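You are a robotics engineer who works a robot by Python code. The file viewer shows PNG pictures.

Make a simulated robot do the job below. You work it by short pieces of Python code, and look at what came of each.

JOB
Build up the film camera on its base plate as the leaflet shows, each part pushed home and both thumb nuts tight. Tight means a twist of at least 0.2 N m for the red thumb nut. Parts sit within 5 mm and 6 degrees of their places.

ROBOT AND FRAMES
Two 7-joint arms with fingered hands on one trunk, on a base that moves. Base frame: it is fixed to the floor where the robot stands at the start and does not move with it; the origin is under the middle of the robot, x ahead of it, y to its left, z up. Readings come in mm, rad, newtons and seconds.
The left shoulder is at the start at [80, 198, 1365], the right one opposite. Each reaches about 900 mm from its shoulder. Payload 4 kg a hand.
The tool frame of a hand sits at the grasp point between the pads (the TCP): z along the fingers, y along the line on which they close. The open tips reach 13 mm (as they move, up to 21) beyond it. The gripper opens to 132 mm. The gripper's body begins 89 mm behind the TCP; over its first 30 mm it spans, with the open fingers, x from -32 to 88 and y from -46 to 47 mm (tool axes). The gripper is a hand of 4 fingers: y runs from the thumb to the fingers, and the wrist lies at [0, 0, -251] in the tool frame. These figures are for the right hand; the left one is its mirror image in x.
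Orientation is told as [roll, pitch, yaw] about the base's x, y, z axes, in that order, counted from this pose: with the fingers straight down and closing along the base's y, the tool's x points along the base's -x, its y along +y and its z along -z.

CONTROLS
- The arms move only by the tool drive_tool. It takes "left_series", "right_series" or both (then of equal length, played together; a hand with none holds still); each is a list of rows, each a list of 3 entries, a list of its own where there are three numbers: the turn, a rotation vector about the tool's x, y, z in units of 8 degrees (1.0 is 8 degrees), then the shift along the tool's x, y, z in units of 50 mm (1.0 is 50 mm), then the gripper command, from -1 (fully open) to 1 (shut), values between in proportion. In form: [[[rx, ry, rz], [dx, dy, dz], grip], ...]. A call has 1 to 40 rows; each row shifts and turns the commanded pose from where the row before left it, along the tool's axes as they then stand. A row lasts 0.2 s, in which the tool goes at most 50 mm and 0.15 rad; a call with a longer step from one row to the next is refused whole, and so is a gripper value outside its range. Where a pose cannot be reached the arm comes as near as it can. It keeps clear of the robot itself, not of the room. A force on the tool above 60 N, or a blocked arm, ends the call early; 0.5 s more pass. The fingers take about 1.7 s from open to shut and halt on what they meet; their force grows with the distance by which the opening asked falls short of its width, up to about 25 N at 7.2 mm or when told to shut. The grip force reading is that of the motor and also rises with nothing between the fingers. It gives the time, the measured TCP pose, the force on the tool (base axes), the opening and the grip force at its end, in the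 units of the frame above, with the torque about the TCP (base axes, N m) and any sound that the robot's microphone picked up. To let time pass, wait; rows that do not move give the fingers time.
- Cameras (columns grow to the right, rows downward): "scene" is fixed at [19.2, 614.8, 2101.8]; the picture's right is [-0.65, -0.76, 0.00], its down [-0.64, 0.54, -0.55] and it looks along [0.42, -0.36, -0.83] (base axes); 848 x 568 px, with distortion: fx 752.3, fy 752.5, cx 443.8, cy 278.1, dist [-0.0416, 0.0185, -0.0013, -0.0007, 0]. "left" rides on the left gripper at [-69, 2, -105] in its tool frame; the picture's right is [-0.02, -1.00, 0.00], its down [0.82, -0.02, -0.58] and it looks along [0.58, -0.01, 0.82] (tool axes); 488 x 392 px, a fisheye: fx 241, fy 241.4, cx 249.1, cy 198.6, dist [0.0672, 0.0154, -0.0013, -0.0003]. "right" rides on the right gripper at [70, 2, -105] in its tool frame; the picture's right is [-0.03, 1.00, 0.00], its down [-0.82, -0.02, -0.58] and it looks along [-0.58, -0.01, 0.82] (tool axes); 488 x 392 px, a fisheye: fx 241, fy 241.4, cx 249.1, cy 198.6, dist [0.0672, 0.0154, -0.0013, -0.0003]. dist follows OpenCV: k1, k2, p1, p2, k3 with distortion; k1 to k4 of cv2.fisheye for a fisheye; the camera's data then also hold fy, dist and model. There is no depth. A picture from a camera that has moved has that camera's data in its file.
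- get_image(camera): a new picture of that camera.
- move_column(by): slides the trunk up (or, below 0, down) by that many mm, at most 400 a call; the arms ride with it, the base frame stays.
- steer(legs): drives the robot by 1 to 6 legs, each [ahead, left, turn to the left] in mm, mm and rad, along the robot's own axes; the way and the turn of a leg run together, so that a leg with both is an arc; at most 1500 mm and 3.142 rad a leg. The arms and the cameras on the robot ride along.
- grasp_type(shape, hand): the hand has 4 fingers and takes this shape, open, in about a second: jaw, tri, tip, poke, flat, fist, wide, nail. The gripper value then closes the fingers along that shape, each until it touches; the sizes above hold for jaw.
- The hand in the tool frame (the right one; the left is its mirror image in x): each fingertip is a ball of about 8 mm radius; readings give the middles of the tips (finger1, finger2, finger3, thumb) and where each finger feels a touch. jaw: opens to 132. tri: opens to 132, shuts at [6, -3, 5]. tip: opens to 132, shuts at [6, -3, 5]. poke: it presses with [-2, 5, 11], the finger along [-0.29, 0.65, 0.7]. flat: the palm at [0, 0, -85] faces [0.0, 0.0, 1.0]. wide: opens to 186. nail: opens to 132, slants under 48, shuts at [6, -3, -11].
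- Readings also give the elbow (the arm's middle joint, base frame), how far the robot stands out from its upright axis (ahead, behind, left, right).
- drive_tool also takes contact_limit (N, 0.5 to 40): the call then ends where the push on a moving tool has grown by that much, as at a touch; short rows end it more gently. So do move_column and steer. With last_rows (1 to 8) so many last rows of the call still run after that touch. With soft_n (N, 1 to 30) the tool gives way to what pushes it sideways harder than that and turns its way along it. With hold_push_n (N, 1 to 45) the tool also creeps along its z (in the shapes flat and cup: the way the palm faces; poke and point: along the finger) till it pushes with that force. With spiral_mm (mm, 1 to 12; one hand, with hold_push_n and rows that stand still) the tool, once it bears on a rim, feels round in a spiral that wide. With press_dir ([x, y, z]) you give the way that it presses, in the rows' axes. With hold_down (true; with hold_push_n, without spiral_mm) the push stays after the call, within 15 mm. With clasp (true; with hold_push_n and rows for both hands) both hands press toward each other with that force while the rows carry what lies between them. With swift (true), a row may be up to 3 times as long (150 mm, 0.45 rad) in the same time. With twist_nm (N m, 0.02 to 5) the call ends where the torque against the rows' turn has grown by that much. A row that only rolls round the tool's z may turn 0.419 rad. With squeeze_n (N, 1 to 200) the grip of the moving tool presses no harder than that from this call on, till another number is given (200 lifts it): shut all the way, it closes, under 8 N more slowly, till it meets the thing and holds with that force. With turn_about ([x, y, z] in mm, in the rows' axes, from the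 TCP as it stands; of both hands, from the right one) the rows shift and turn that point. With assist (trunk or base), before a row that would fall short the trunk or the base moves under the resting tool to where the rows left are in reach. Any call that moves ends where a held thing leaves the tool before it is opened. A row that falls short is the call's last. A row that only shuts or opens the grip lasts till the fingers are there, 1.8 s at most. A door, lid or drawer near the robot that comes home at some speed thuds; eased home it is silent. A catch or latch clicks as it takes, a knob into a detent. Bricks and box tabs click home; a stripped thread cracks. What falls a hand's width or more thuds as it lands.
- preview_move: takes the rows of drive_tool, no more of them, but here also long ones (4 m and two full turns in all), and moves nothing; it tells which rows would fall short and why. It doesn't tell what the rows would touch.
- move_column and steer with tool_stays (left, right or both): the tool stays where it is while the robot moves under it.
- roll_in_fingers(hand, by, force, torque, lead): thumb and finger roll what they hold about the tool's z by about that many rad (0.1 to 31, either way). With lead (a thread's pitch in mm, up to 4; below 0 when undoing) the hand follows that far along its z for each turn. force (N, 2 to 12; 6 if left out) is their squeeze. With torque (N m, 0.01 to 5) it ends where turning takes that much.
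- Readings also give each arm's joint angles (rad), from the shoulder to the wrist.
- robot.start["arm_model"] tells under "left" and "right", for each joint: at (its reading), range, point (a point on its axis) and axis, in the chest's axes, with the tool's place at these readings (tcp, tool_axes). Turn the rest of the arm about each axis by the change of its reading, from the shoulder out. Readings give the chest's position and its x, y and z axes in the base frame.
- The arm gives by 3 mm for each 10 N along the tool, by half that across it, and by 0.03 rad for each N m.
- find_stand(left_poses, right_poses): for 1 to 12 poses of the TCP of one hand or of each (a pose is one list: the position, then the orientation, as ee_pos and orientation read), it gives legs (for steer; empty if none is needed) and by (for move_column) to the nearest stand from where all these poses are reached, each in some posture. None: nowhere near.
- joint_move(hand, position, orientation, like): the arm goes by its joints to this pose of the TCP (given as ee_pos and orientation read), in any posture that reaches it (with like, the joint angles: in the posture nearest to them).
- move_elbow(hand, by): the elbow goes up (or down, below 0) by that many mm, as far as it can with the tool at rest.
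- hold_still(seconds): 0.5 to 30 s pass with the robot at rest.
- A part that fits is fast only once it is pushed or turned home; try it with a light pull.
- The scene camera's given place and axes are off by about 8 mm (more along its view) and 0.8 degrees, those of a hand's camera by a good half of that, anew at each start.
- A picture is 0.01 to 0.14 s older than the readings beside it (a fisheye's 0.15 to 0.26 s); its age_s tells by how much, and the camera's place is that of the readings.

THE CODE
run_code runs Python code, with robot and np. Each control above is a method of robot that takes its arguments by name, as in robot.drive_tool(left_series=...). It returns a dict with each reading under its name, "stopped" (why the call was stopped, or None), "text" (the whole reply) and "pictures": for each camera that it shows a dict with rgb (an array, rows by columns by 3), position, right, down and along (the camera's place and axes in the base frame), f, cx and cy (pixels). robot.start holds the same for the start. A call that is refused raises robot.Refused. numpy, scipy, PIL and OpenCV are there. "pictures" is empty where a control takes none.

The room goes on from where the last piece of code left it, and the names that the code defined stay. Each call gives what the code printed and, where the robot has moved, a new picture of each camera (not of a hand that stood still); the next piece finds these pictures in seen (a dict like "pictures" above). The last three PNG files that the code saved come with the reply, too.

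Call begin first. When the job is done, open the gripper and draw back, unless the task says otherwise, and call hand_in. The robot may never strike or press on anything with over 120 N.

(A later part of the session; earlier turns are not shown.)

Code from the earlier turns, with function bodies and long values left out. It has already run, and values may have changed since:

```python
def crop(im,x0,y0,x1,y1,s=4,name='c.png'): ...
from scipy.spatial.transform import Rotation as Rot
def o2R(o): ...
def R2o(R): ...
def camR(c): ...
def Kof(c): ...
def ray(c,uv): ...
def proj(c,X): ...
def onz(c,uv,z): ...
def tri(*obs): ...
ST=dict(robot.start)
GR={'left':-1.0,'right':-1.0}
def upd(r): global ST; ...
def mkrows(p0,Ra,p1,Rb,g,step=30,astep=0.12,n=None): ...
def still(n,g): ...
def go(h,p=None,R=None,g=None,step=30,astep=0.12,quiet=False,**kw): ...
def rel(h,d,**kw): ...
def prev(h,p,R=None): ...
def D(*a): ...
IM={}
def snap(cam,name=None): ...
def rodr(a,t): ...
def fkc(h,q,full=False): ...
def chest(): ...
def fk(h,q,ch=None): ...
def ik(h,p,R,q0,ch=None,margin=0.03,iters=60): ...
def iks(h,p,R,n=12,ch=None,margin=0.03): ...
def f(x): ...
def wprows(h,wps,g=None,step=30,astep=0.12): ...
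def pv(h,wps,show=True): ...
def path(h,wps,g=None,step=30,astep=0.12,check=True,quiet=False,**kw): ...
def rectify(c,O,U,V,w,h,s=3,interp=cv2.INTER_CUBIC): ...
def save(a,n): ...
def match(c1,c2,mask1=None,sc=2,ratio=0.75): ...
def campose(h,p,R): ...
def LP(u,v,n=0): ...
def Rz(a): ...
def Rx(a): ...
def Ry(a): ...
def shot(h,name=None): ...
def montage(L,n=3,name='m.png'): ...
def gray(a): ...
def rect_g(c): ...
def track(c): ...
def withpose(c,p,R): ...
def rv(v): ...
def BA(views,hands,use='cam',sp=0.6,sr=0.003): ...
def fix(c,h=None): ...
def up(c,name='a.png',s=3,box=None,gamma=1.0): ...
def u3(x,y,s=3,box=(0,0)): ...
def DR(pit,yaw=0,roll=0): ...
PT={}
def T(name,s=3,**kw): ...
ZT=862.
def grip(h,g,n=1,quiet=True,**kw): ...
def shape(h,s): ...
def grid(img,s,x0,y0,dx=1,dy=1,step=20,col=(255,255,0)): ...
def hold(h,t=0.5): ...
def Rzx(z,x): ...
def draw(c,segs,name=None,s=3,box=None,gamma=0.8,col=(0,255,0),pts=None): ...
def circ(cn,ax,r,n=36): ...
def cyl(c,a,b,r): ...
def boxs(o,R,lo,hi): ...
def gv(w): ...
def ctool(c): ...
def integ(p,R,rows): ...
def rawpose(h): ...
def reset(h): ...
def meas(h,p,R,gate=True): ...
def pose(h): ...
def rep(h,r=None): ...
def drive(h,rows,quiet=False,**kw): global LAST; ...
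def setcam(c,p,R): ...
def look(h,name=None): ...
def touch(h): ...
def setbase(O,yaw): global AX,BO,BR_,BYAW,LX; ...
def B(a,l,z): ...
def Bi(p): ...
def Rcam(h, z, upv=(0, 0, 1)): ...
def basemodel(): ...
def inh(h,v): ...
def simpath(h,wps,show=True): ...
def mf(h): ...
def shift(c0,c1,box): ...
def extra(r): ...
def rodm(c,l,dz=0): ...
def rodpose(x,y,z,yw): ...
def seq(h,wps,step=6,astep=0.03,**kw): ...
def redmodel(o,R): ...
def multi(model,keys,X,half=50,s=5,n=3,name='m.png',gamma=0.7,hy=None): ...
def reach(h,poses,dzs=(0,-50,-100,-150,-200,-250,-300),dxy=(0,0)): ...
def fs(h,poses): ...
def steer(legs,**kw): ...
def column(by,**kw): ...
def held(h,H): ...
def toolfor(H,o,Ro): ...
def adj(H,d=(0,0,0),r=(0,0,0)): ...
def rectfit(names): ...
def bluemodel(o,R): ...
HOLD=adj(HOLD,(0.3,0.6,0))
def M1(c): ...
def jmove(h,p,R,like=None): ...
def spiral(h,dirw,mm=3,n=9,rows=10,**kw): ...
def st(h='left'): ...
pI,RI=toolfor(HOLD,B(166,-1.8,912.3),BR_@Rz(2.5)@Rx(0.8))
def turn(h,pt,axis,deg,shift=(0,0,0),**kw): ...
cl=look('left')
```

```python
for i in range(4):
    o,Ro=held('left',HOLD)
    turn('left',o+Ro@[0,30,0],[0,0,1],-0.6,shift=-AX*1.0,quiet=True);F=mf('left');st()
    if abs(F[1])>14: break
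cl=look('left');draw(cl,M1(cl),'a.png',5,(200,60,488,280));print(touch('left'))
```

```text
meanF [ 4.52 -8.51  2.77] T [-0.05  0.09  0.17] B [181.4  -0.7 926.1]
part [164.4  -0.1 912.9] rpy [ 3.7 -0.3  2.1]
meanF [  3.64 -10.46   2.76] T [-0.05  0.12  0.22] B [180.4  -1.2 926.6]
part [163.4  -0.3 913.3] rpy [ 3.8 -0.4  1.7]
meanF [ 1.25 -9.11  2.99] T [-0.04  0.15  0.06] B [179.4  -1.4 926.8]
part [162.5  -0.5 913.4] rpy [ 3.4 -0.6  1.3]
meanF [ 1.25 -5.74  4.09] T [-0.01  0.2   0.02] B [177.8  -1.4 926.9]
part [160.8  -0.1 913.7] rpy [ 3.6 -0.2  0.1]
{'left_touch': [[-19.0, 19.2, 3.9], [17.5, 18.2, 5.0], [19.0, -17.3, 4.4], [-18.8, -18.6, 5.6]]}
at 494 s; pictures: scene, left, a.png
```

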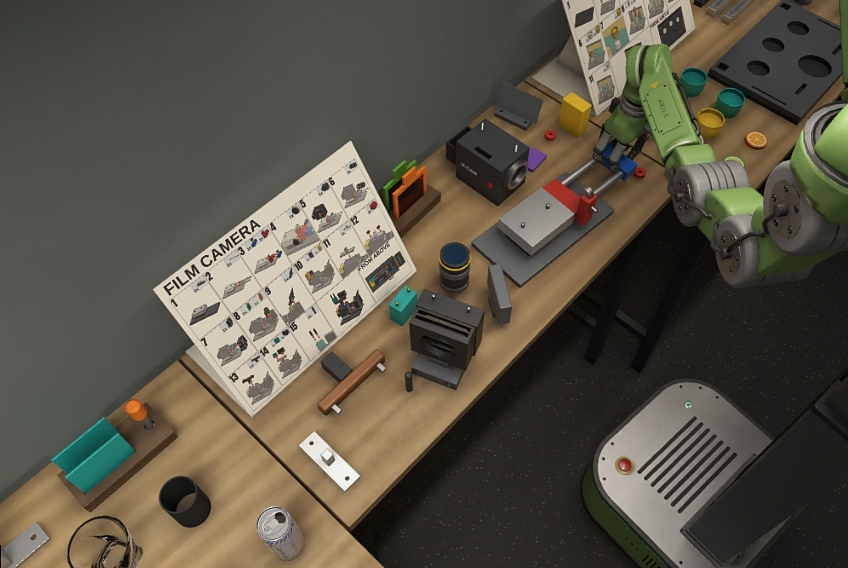

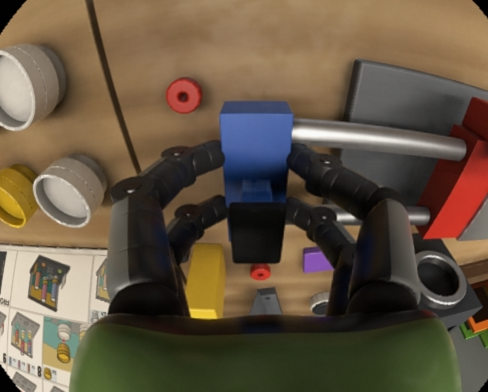

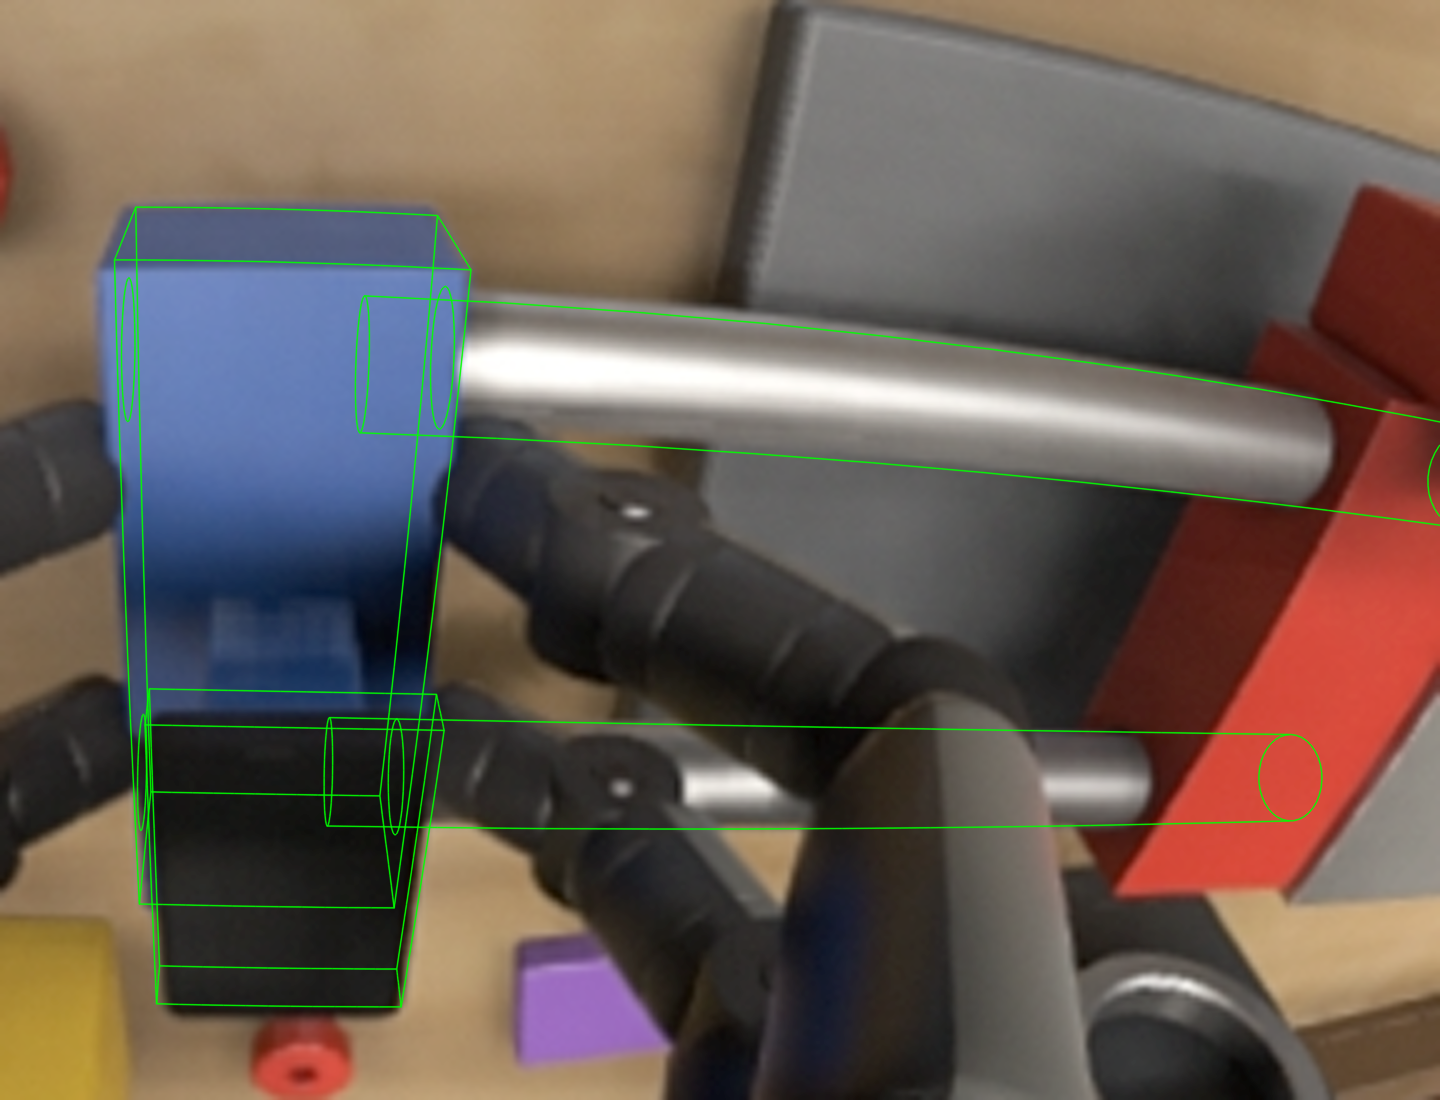

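```python
o,Ro=held('left',HOLD)
turn('left',o+Ro@[0,25,0],AX,-2.5,shift=-AX*4,step=1,astep=0.02);mf('left');st()
rel('left',-AX*62,step=4,contact_limit=12);mf('left');st();print(touch('left'))
```

```text
left t 495.7 p [ 577.  -358.8  927.5] z [0.021, -0.004, -1.0] x [1.0, 0.02, 0.021] F [ 2.4 -5.4  0.3] T [-0.02  0.02 -0.02] open 31.7 gf 25.2 stop None
meanF [ 2.14 -4.66  0.6 ] T [ 0.01  0.03 -0.06] B [173.5  -1.5 927.5]
part [156.6  -0.8 914.3] rpy [ 1.1 -0.3  0. ]
left t 499.9 p [ 576.  -297.3  926.6] z [0.024, -0.012, -1.0] x [1.0, 0.02, 0.023] F [ 3.2 -9.5  0. ] T [-0.13  0.02 -0.07] open 31.7 gf 25.4 stop None
meanF [ 4.13 -7.87  0.07] T [-0.1  -0.01 -0.04] B [112.   -1.3 926.6]
part [ 95.1  -0.6 913.2] rpy [ 1.3 -0.7 -0. ]
{'left_touch': [[-20.1, 21.6, 7.2], [18.2, 19.1, 5.2], [18.9, -16.5, 4.2], [-19.7, -19.3, 5.4]]}
at 501 s; pictures: scene, left
```

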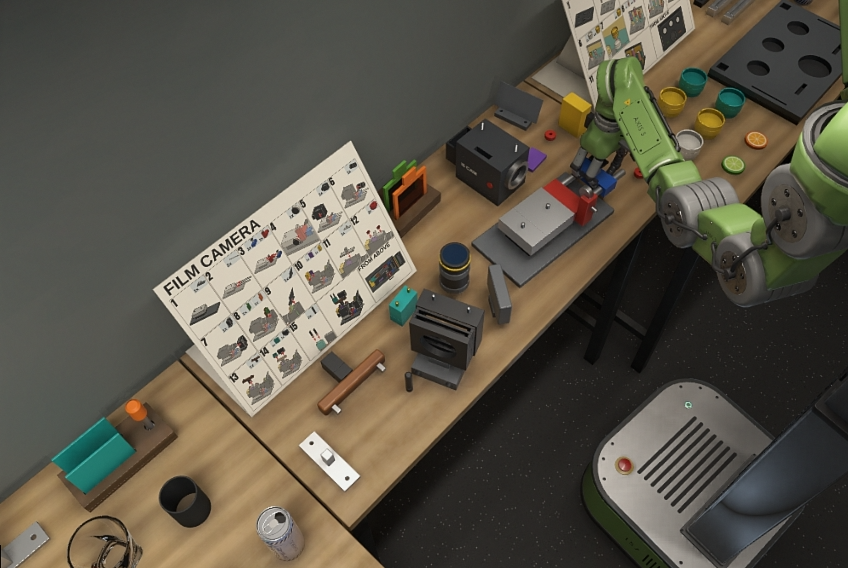

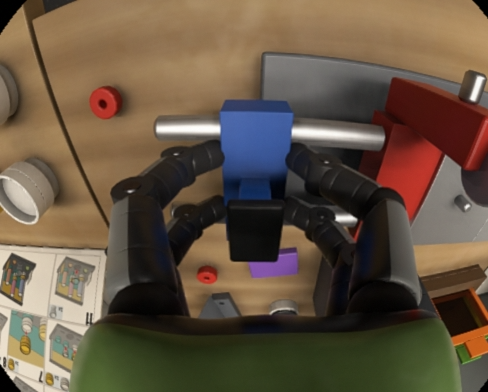

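```python
rel('left',LX*1.0+AX*1.5+[0,0,0.5],quiet=True)
grip('left',gv(50),n=2,quiet=False)
rel('left',[0,0,25],step=6,contact_limit=6,quiet=True)
RinsL=Rzx([0,0,-1],-AX)
path('left',[(pose('left')[0]+[0,0,50],None),(B(170,0,1005),RinsL)],astep=0.12,step=20)
grip('left',gv(3),n=1)
go('left',B(166,0,923),RinsL,step=10,contact_limit=3)
go('left',B(92,0,923),RinsL,step=4,contact_limit=10);mf('left');print(touch('left'))
rel('left',AX*30,step=10,quiet=True);rel('left',[0,0,60],step=20,g=-1)
cl=look('left','S3');draw(cl,rodm(cl,30)+rodm(cl,-30)+redmodel(B(0,0,914.3),BR_)+bluemodel(B(40.5,0,914.2),BR_),'a.png',3)
```

```text
left t 503.8 p [ 575.8 -295.8  926.3] z [0.019, -0.007, -1.0] x [1.0, 0.015, 0.019] F [ 1.8  1.2 -0.4] T [ 0.02 -0.03 -0.08] open 40.0 gf 10.0 stop None
left t 508.9 p [ 579.1 -355.2 1004.7] z [0.002, 0.0, -1.0] x [-0.017, 1.0, -0.0] F [-0.2 -0.7  0.1] T [ 0.   -0.01  0.01] open 49.0 gf 0.0 stop None
left t 514.6 p [ 578.4 -351.1  923.5] z [0.0, -0.001, -1.0] x [-0.018, 1.0, -0.001] F [-0.4  0.4  0.1] T [-0.01  0.    0.02] open 3.0 gf 0.0 stop None
left t 519.1 p [ 577.2 -285.3  926. ] z [0.006, -0.01, -1.0] x [-0.017, 1.0, -0.01] F [ 0.1 -7.2  0. ] T [-0.01  0.04  0.02] open 2.9 gf 0.0 stop stopped in row 19 (left hand): the force on the tool changed by as much as was asked; the commanded pose now lies on the row's line, as far along as the tool got
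meanF [-0.29 -5.42  0.07] T [-0.03  0.04  0.01] B [100.    0.1 926. ]
{'left_touch': [None, [25.3, 14.1, 1.1], [25.6, -14.1, 1.5], None]}
left t 521.8 p [ 577.6 -313.7  983.5] z [-0.003, -0.001, -1.0] x [-0.017, 1.0, -0.001] F [0.3 0.  0.2] T [-0.01 -0.01  0.  ] open 92.5 gf 0.0 stop None
at 522 s; pictures: scene, left, a.png
```

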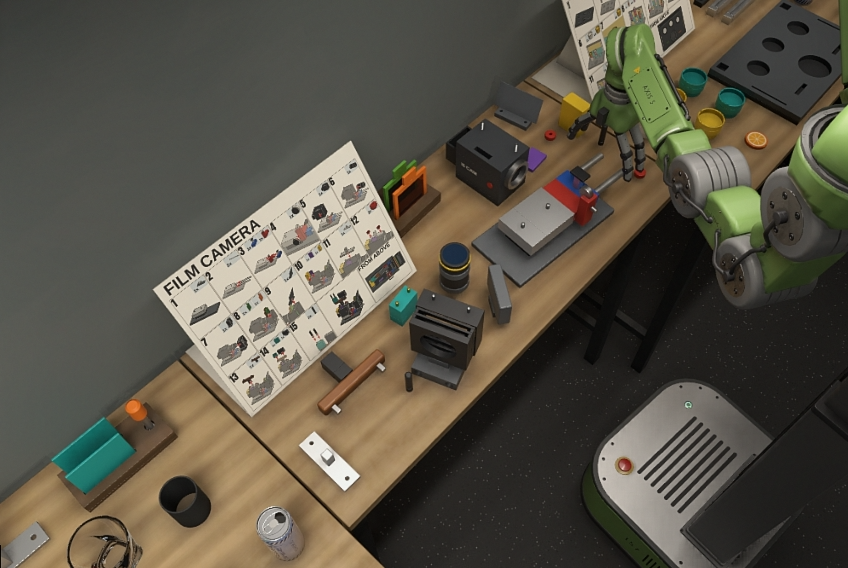

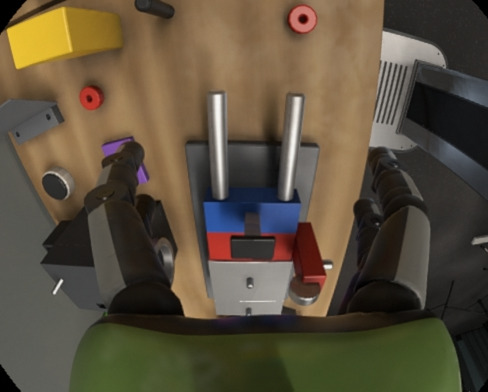

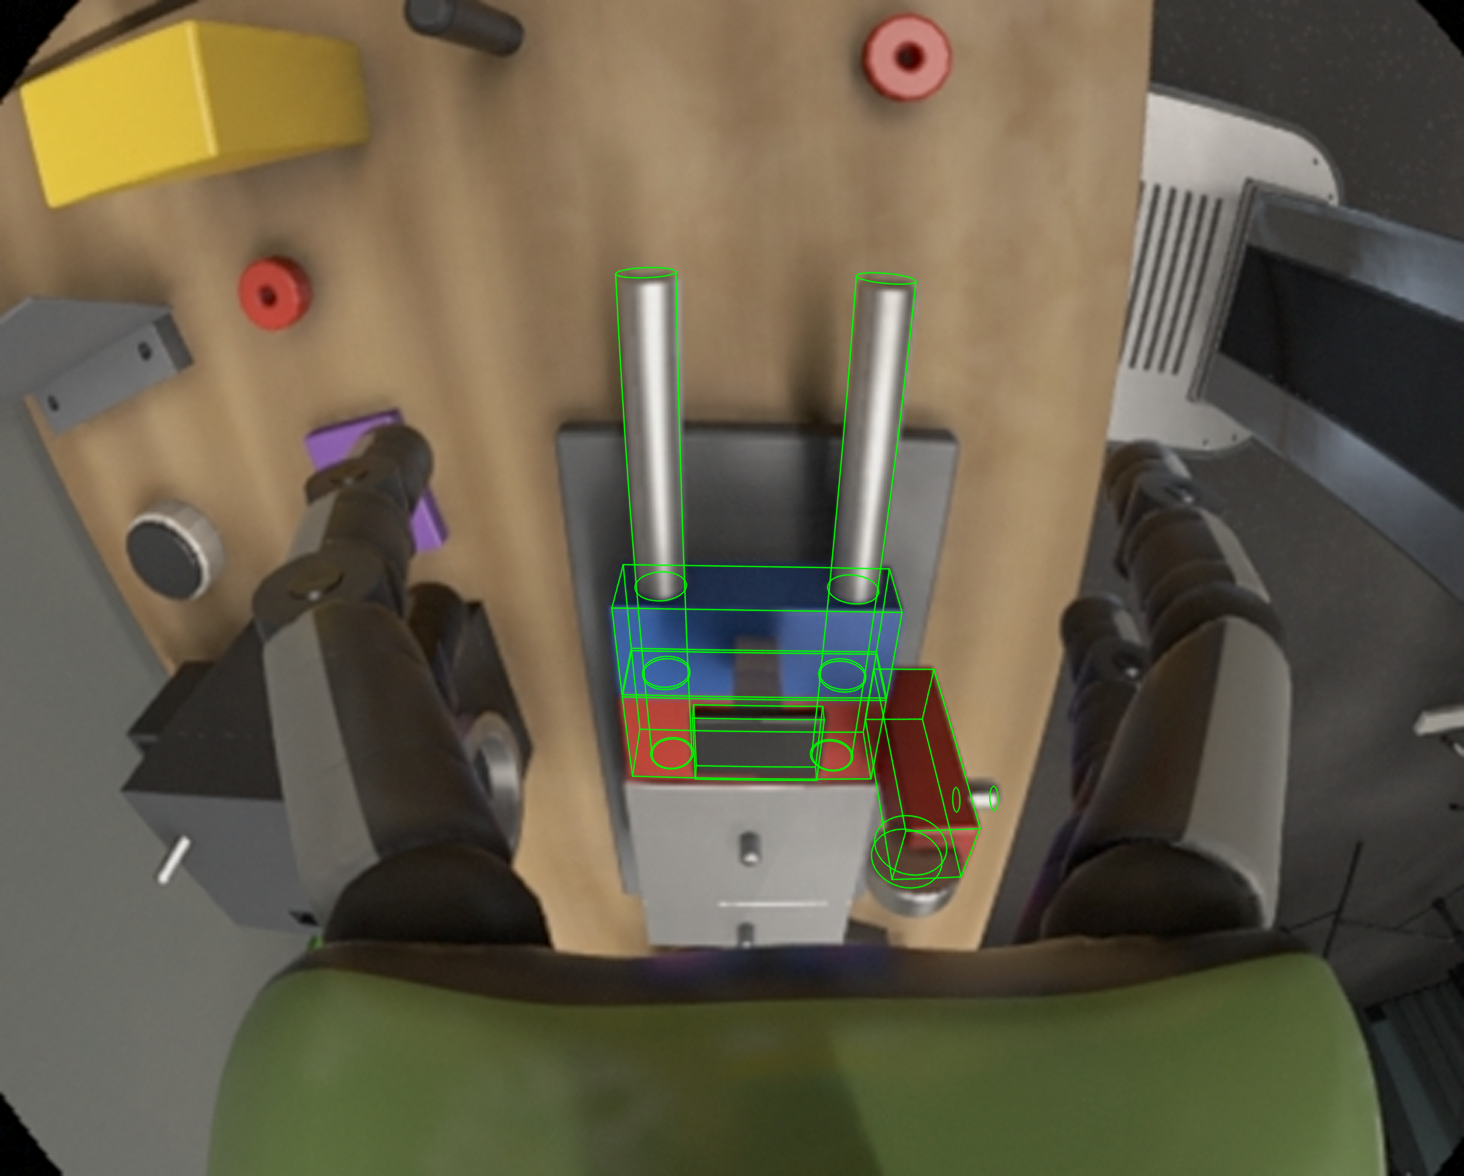

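```python
def bxy(): c=chest()[0];return np.array([c[0],c[1],0])
W=[((585,-280,1065),RinsL),((600,-100,1080),D(0,0,-40)),((610,80,1120),Rcam('left',[0.45,0.15,-0.85])),(bxy()+[420,630,1210],Rcam('left',[0.55,0.72,-0.4]))]
simpath('left',W);path('left',W,g=-1,astep=0.12)
steer([[0,240,0],[120,0,0]])
W=[((720,-380,1120),DR(-35,-10)),((760,-280,1060),DR(-15,-30))]
simpath('right',W);path('right',W)
c=look('right','K1');up(c,'a.png',3,gamma=0.8)
```

```text
q [-0.4   0.15  1.33  0.36  0.85 -2.32  1.27] err 0.0 0.00 j3 [ 148.  -94. 1253.] j4 [ 305. -161. 1272.] wrist [ 585. -280. 1316.]
q [-0.03  0.02  1.54  0.28  0.86 -2.33  1.76] err 0.0 0.00 j3 [ 128.  -85. 1251.] j4 [ 296.  -90. 1285.] wrist [ 600. -100. 1331.]
q [ 0.34 -0.43  1.61  0.84  0.59 -1.84  2.15] err 0.0 0.00 j3 [  60. -107. 1266.] j4 [ 220.  -52. 1237.] wrist [ 494.   41. 1339.]
q [ 0.9  -0.65  1.41  1.34  0.27 -1.11  1.9 ] err 0.0 0.00 j3 [  61. -165. 1286.] j4 [ 150.  -54. 1189.] wrist [ 327.  165. 1312.]
left t 529.9 p [ 464.4  348.9 1210. ] z [0.552, 0.73, -0.402] x [-0.241, -0.322, -0.915] F [ 0.   0.2 -0.1] T [0.03 0.01 0.01] open 130.6 gf 0.1 stop None
base [165.5, -47.4, -0.009] chest [168.4, -45.7, 1400.3] stop None
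left t 533.3 p [ 588.8  583.6 1208.6] z [0.552, 0.731, -0.402] x [-0.242, -0.321, -0.916] F [ 0.5 -0.2 -0.1] T [ 0.01 -0.01  0.03] open 130.6 gf 0.0 stop None
right t 533.3 p [ 743.  -565.3 1229.1] z [0.847, -0.402, -0.347] x [0.315, -0.146, 0.938] F [-0.1  0.8  0.6] T [-0.01  0.02  0.01] open 131.4 gf 0.0 stop None
q [ 0.32 -0.57  1.57  1.11  0.66 -1.82  2.02] err 0.0 0.00 j3 [ 160. -216. 1259.] j4 [ 313. -266. 1199.] wrist [ 578. -355. 1326.]
q [ 0.   -0.08  1.48  0.5   0.56 -2.05  2.75] err 0.0 0.00 j3 [ 232. -244. 1233.] j4 [ 403. -245. 1239.] wrist [ 704. -247. 1303.]
right t 536.4 p [ 759.6 -279.6 1059.6] z [0.224, -0.135, -0.965] x [0.836, -0.483, 0.261] F [ 0.  -0.6 -0.6] T [ 0.01 -0.01  0.02] open 131.4 gf 0.1 stop None
at 537 s; pictures: scene, right, left, a.png
```

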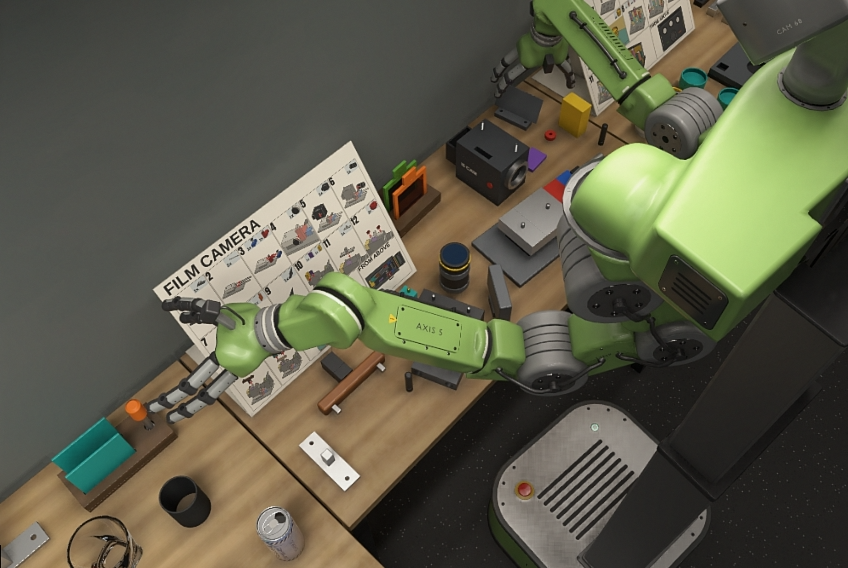

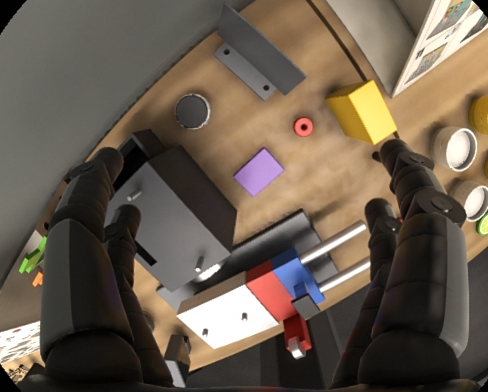

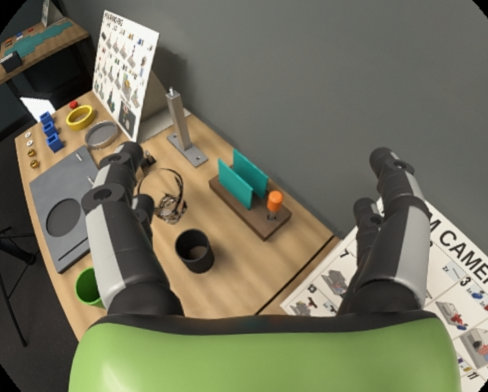

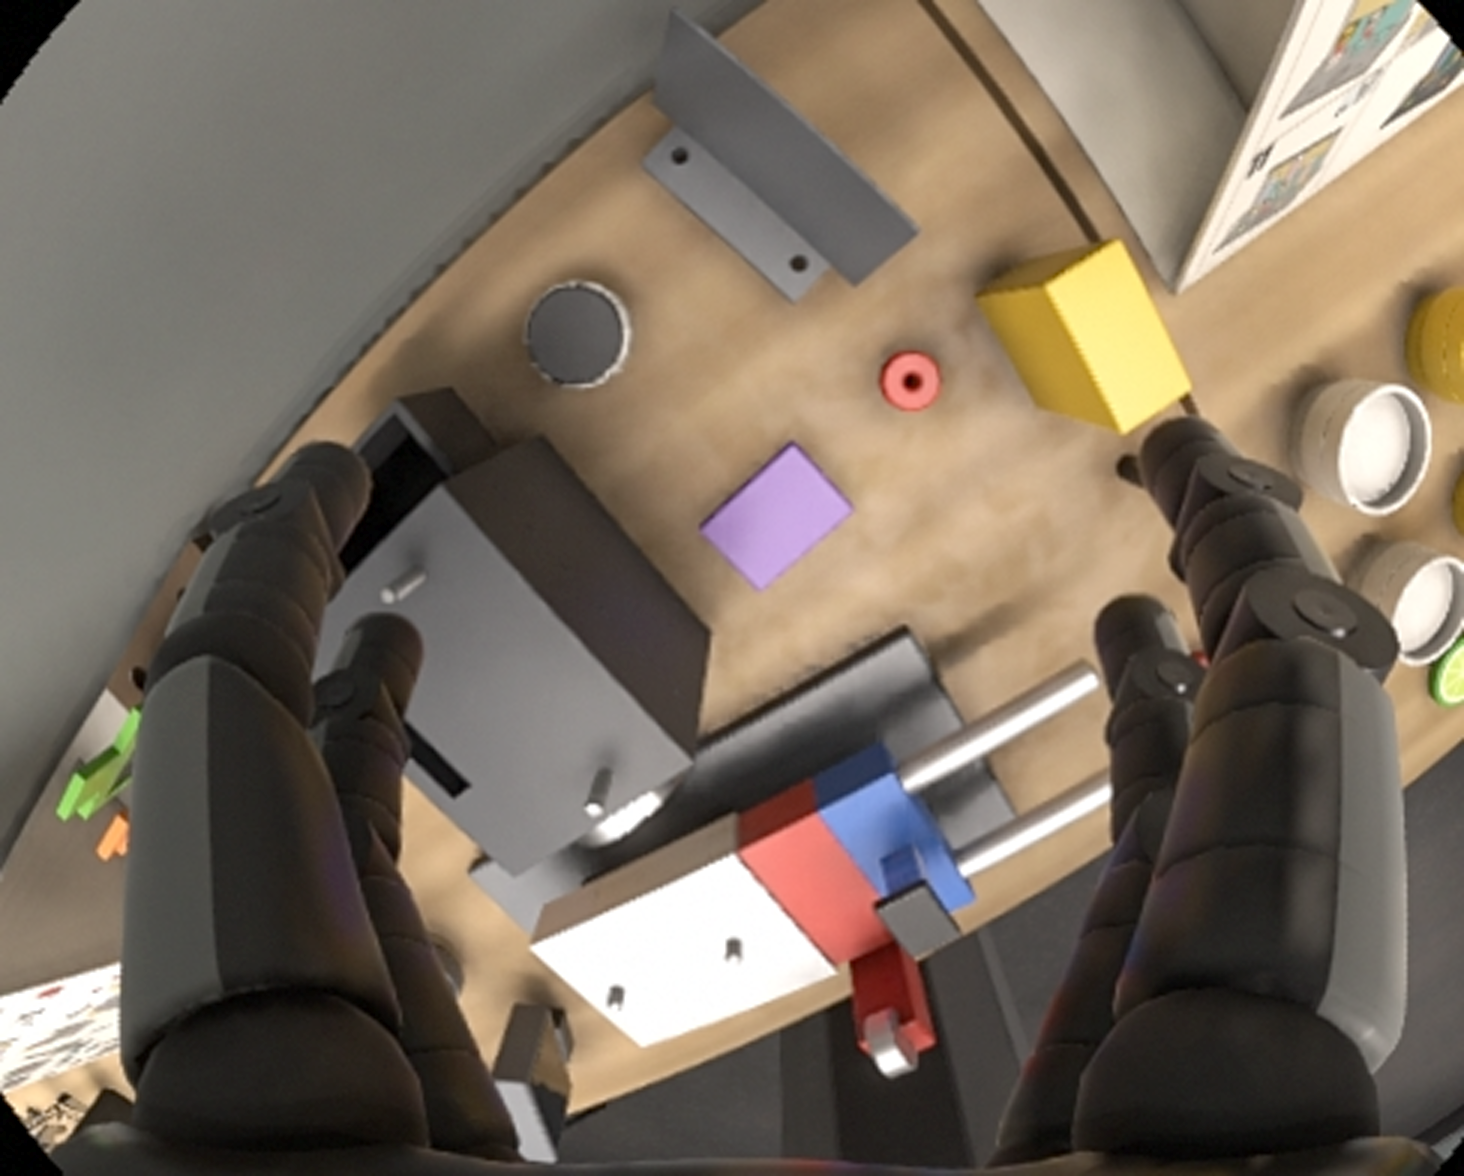

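```python
T('knob',SR1=(848,172),SR2=(546,122),K1=(575,335),H2=(66,362),rod1in=(190,565))
print('wall',onz(IM['K1'],np.array([u3(650,92),u3(500,212),u3(400,315)]),ZT))
T('pur1',SR1=(851,351),SR2=(539,311),K1=(699,528),H2=(199,166));T('pur2',SR1=(955,334),SR2=(650,285),K1=(793,442));T('pur3',SR1=(972,403),SR2=(666,360),K1=(853,510));T('pur4',SR1=(868,425),SR2=(556,387),K1=(760,590))
T('pockR',SR0=(1135,171),SR1=(738,92),SR2=(396,59),K1=(396,398));T('bdFR',SR0=(1208,207),SR1=(776,102),SR2=(372,79),K1=(443,483));T('bdNR',SR0=(1226,477),SR1=(819,387),SR2=(387,371),K1=(694,762));T('bdNL',SR0=(1023,459),SR1=(571,423),SR2=(188,420),K1=(517,876))
T('flagh1',SR1=(977,124),SR2=(695,52),K1=(680,156),rods=(38,452));T('flagh2',SR1=(1019,224),SR2=(731,156),K1=(799,263),rods=(123,396))
def knobmodel(o,ax,H=16): return [circ(o,ax,19.5),circ(o+np.array(ax)*(H-2),ax,19.5),circ(o+np.array(ax)*H,ax,17.5)]
KN=np.r_[PT['knob'][:2],ZT]
multi(knobmodel(KN,[0,0,1]),['K1','H2','rod1in','S3','H1','SR2'],KN,half=32,s=9)
```

```text
knob [ 832.7 -241.4  877.3] e 0.8
wall [[ 902.21 -318.89  862.  ]
 [ 896.54 -239.63  862.  ]
 [ 888.22 -176.77  862.  ]]
pur1 [ 737.8 -252.3  873.8] e 39.8
pur2 [ 746.3 -291.6  867.8] e 0.2
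pur3 [ 708.9 -298.4  870.2] e 0.6
pur4 [ 698.6 -245.6  869.1] e 0.8
pockR [ 845.2 -185.7  928.7] e 0.7
bdFR [ 807.  -201.   969.3] e 0.8
bdNR [ 689.  -213.6  968.9] e 0.6
bdNL [ 679.5 -124.8  969.1] e 1.4
flagh1 [ 870.2 -314.7  871.3] e 0.6
flagh2 [ 808.7 -331.5  871. ] e 0.7
at 537 s; pictures: m.png
```

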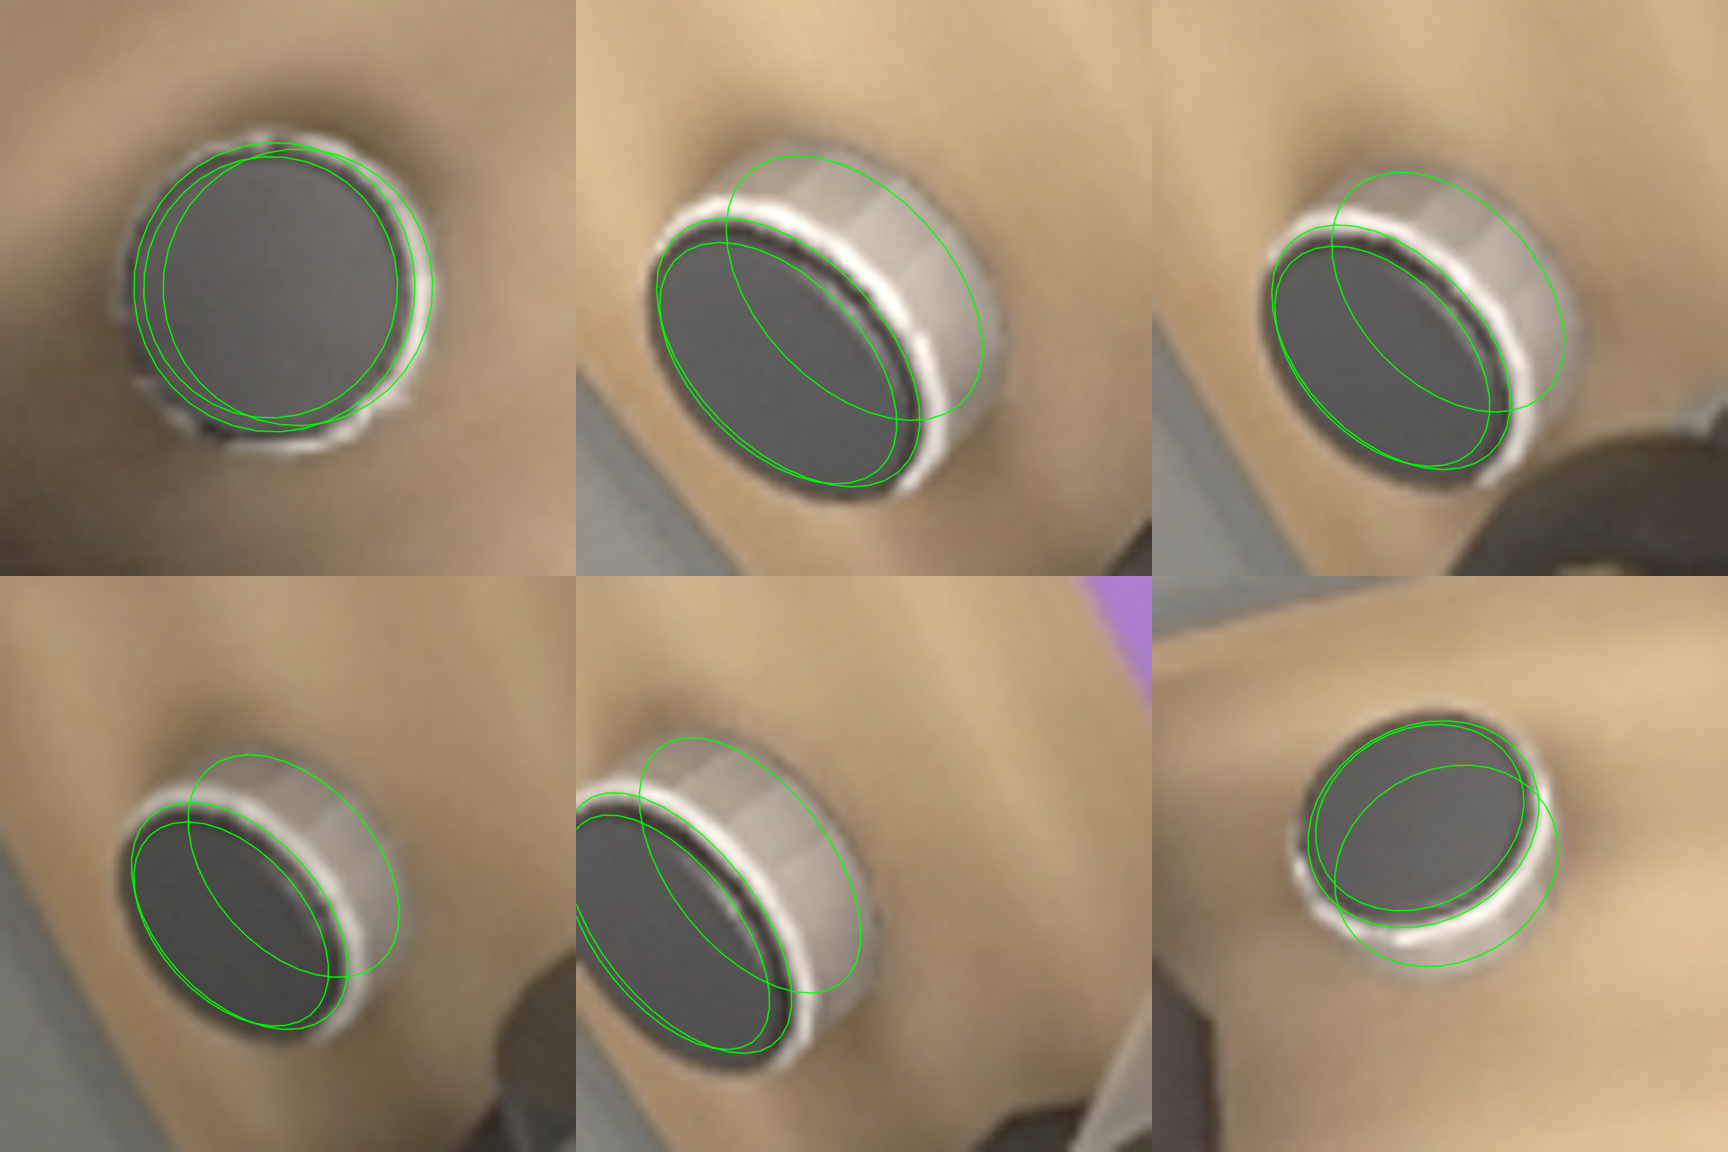

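```python
def knobmodel(o,ax): return [circ(o,ax,22),circ(o+np.array(ax)*14,ax,22),circ(o+np.array(ax)*16,ax,19.5)]
Rg=D(0,0,96);u=Rz(6)@[1,0,0];tg=KN-u*14+[0,0,14.3]
reach('right',[(tg,Rg),(tg+[0,0,140],Rg)],(0,-50,-100,-150))
print(np.array(iks('right',tg,Rg,8,(chest()[0]+[0,0,-100],chest()[1]))))
```

```text
1405 [1, 1]
1355 [0, 2]
1305 [1, 0]
1255 [2, 3]
[[-0.01  0.92 -0.22  1.09  2.34  2.24 -0.9 ]
 [-0.01  0.71  0.27  0.76  0.75 -2.16 -2.49]
 [-0.01  0.62  0.67  0.3   2.51  1.94 -0.73]]
at 537 s; pictures: none, as the robot has not moved
```

```python
W=[((720,-300,1040),D(0,0,200)),((720,-300,1030),D(0,0,300)),((720,-300,1030),D(0,0,40)),((760,-280,1010),Rg)]
path('right',W,g=gv(66),astep=0.14)
column(-70,tool_stays='both')
W=[(tg+[-15,-10,110],Rg),(tg+[0,0,60],Rg,15)]
simpath('right',W+[(tg,Rg)]);pv('right',W+[(tg,Rg)])
```

```text
right t 546.1 p [ 761.  -280.2 1009.7] z [-0.004, 0.002, -1.0] x [0.098, -0.995, -0.003] F [-0.5 -1.3 -0.7] T [-0.04 -0.01 -0.01] open 65.4 gf 0.2 stop None
   >> right hand out of reach, approached as far as the arm can: row 1
chest [167.2, -45.4, 1370.5] stop None
left t 548.7 p [ 588.3  583.6 1209.6] z [0.554, 0.729, -0.402] x [-0.241, -0.322, -0.916] F [ 0.4  0.2 -0.2] T [ 0.03 -0.04 -0.01] open 130.6 gf 0.1 stop None
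right t 548.7 p [ 760.8 -279.9 1011.7] z [0.001, 0.002, -1.0] x [0.106, -0.994, -0.002] F [-0.6 -0.3 -0.2] T [0.02 0.02 0.02] open 65.4 gf 0.0 stop None
q [ 0.01  0.63  0.37  0.91  0.94 -2.44 -2.32] err 0.0 0.00 j3 [ 343. -245. 1235.] j4 [ 503. -248. 1173.] wrist [ 804. -253. 1238.]
q [-0.01  0.74  0.16  0.84  0.76 -2.17 -2.49] err 0.0 0.00 j3 [ 358. -244. 1247.] j4 [ 512. -243. 1171.] wrist [ 819. -243. 1188.]
q [-0.01  0.81  0.01  0.73  0.61 -1.89 -2.64] err 0.0 0.00 j3 [ 366. -244. 1255.] j4 [ 514. -243. 1168.] wrist [ 819. -243. 1128.]
preview 8 ['every row is in reach']
at 549 s; pictures: scene, right
```

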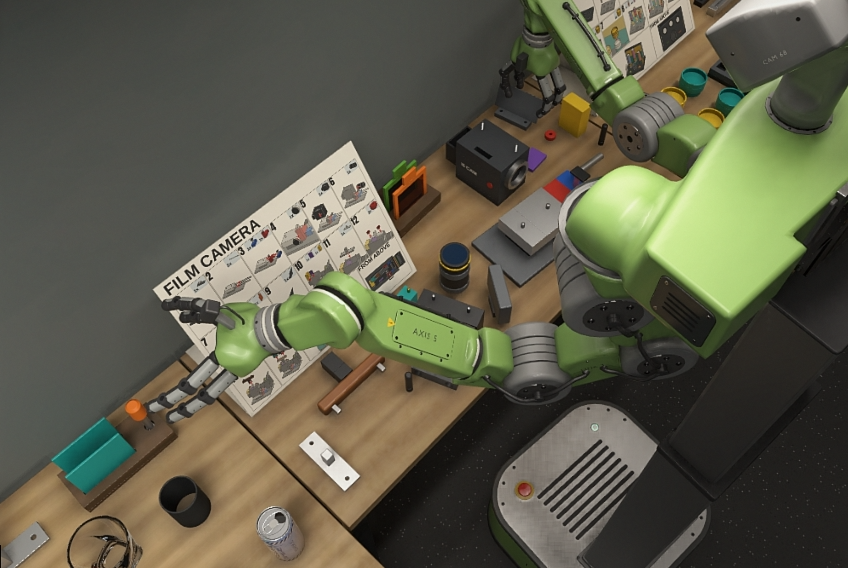

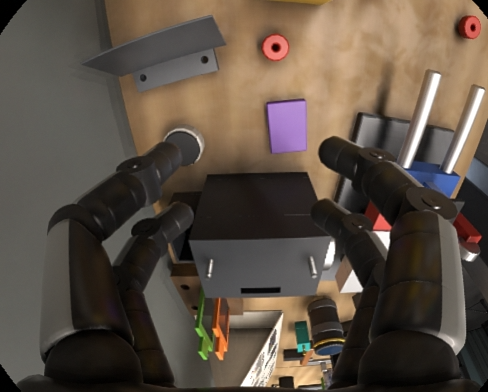

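```python
seq('right',[W[0]],step=15,contact_limit=3) and seq('right',[(tg+[0,0,25],Rg)],step=8,contact_limit=3)
c=look('right');draw(c,knobmodel(KN,[0,0,1]),'a.png',3)
```

```text
right t 551.3 p [ 804.6 -253.7  985.6] z [-0.001, 0.001, -1.0] x [0.104, -0.995, -0.001] F [-0.2 -0.3  0.1] T [-0.01 -0.01  0.01] open 65.4 gf 0.1 stop None
right t 555.1 p [ 819.  -242.4  900.9] z [-0.0, 0.001, -1.0] x [0.105, -0.994, -0.001] F [-0.3 -0.7  0.3] T [-0.02  0.03 -0.01] open 65.4 gf 0.0 stop None
at 556 s; pictures: scene, right, a.png
```

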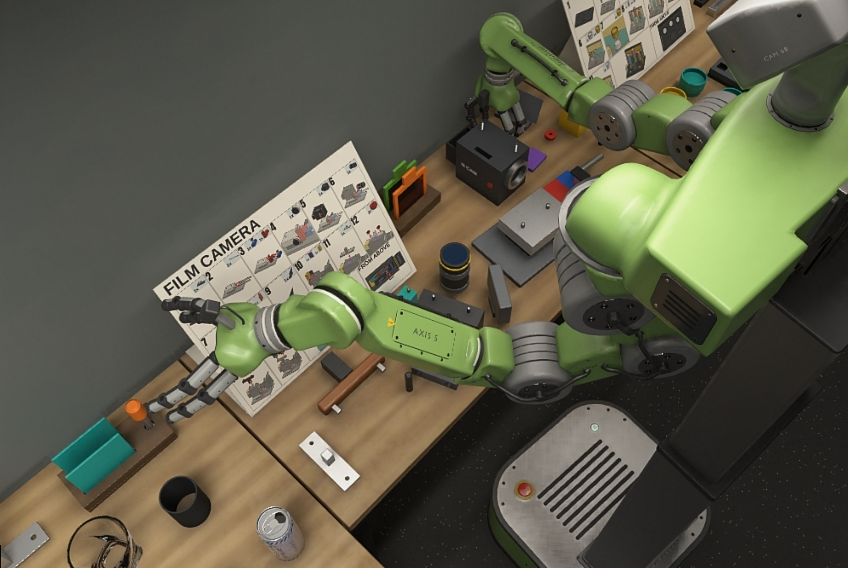

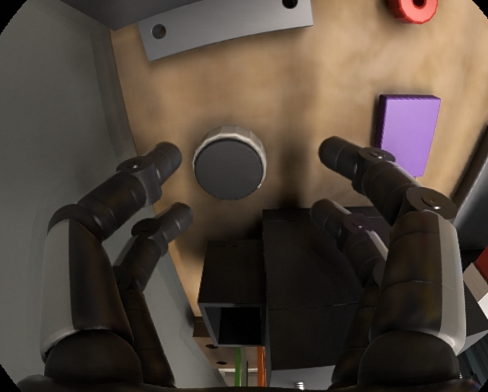

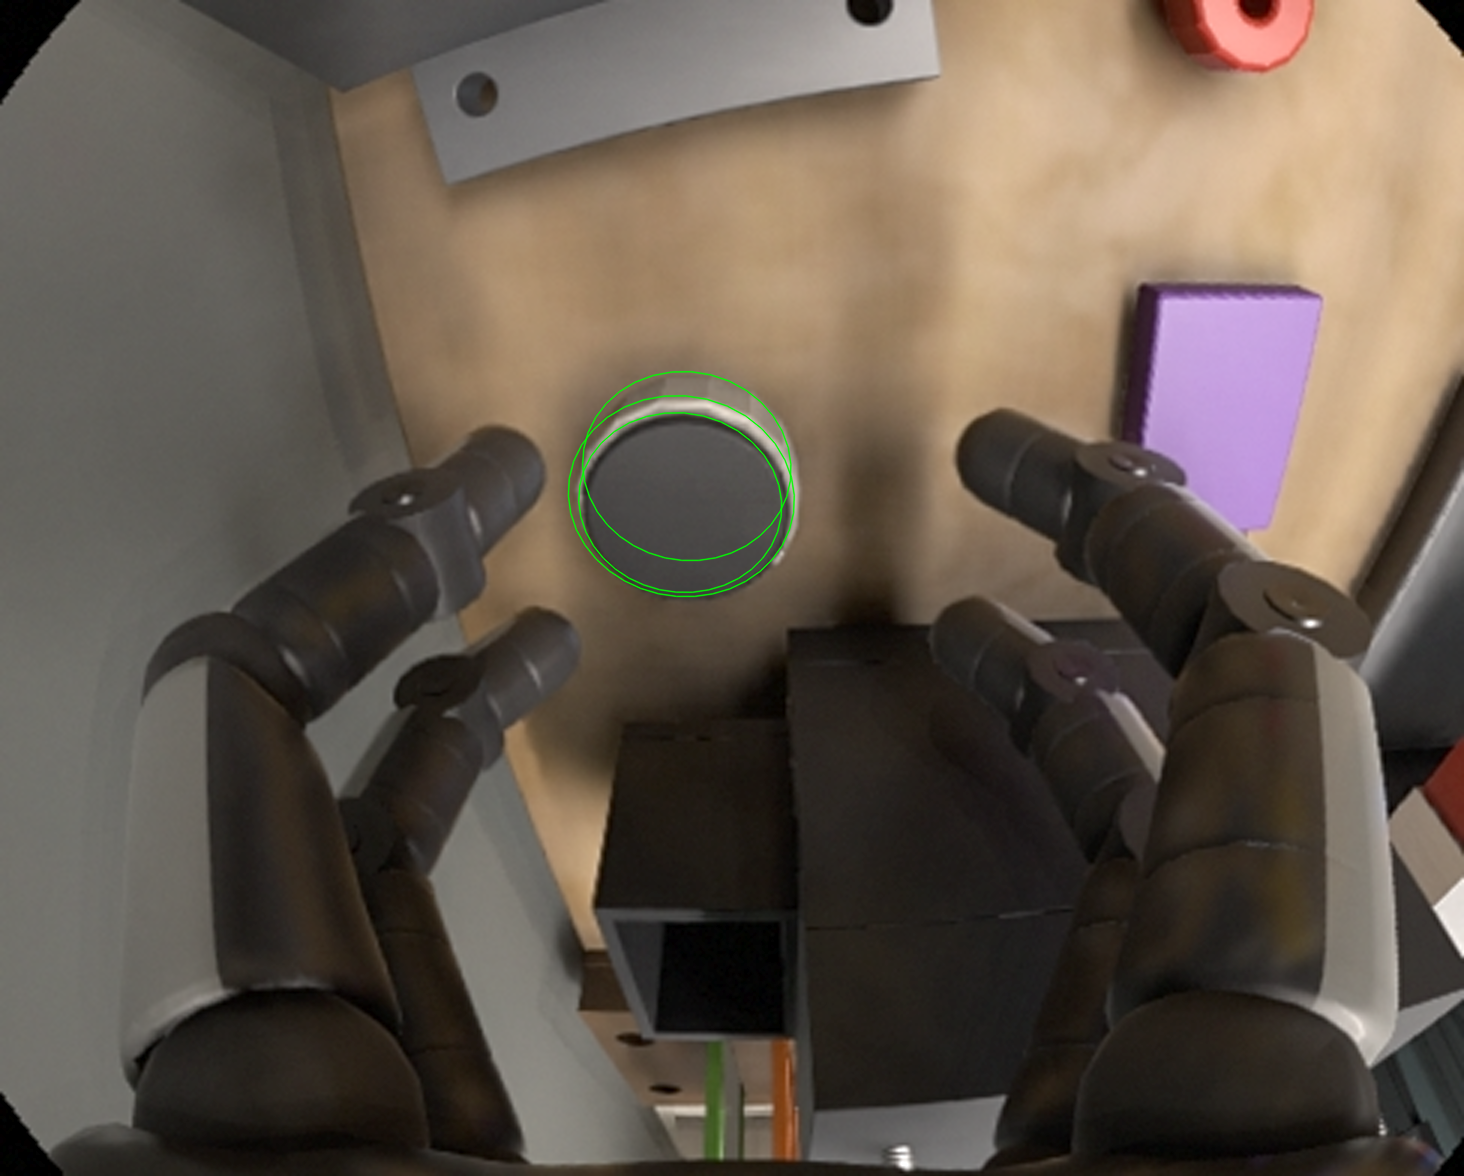

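```python
go('right',tg+[0,0,0.3],Rg,step=4,contact_limit=3)
rows=[[[0,0,0],[0,0,0],gv(w)] for w in np.arange(62,28,-4)]
drive('right',rows,squeeze_n=16);grip('right',1,n=2,quiet=False);print(touch('right'),ST['right_fingertips'])
pG,RG=pose('right');KH=np.array([0,0,pG[2]-ZT])
rel('right',[0,0,20],step=5);print(touch('right'));mf('right')
c=look('right');p,R=pose('right');draw(c,knobmodel(p+R@KH,-R[:,2]),'a.png',4,(130,80,380,280))
```

```text
right t 557.5 p [ 818.6 -243.1  876.4] z [0.0, 0.0, -1.0] x [0.105, -0.994, -0.0] F [ 0.   0.7 -0.5] T [ 0.01 -0.04 -0.03] open 65.4 gf 0.0 stop None
right t 560.4 p [ 818.6 -243.2  876.3] z [0.0, 0.001, -1.0] x [0.105, -0.994, -0.001] F [-0.1  0.  -0.2] T [0.04 0.01 0.  ] open 29.4 gf 2.9 stop None
right t 561.2 p [ 818.7 -243.4  876.4] z [0.0, 0.001, -1.0] x [0.105, -0.994, -0.001] F [ 0.3 -0.4  0. ] T [ 0.01  0.   -0.04] open 29.1 gf 12.9 stop None
{'right_touch': [[16.9, 16.0, 4.2], [-13.8, 13.9, 4.0], [-12.3, -13.8, 3.4], [16.4, -16.5, 3.9]]} [[18.2, 20.8, 4.3], [-18.1, 17.0, 3.1], [-18.0, -17.5, 2.2], [19.2, -21.2, 5.4]]
right t 562.3 p [ 818.5 -243.7  896.5] z [0.001, 0.001, -1.0] x [0.105, -0.994, -0.001] F [ 0.   0.1 -0.2] T [-0.02  0.    0.  ] open 29.1 gf 12.8 stop None
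{'right_touch': [[16.9, 16.6, 3.9], [-13.7, 13.8, 3.4], [-12.7, -13.8, 3.2], [16.3, -15.9, 3.8]]}
meanF [0.09 0.02 0.17] T [ 0.03  0.01 -0.03] B [ 62.9 242.1 896.5]
at 563 s; pictures: scene, right, a.png
```

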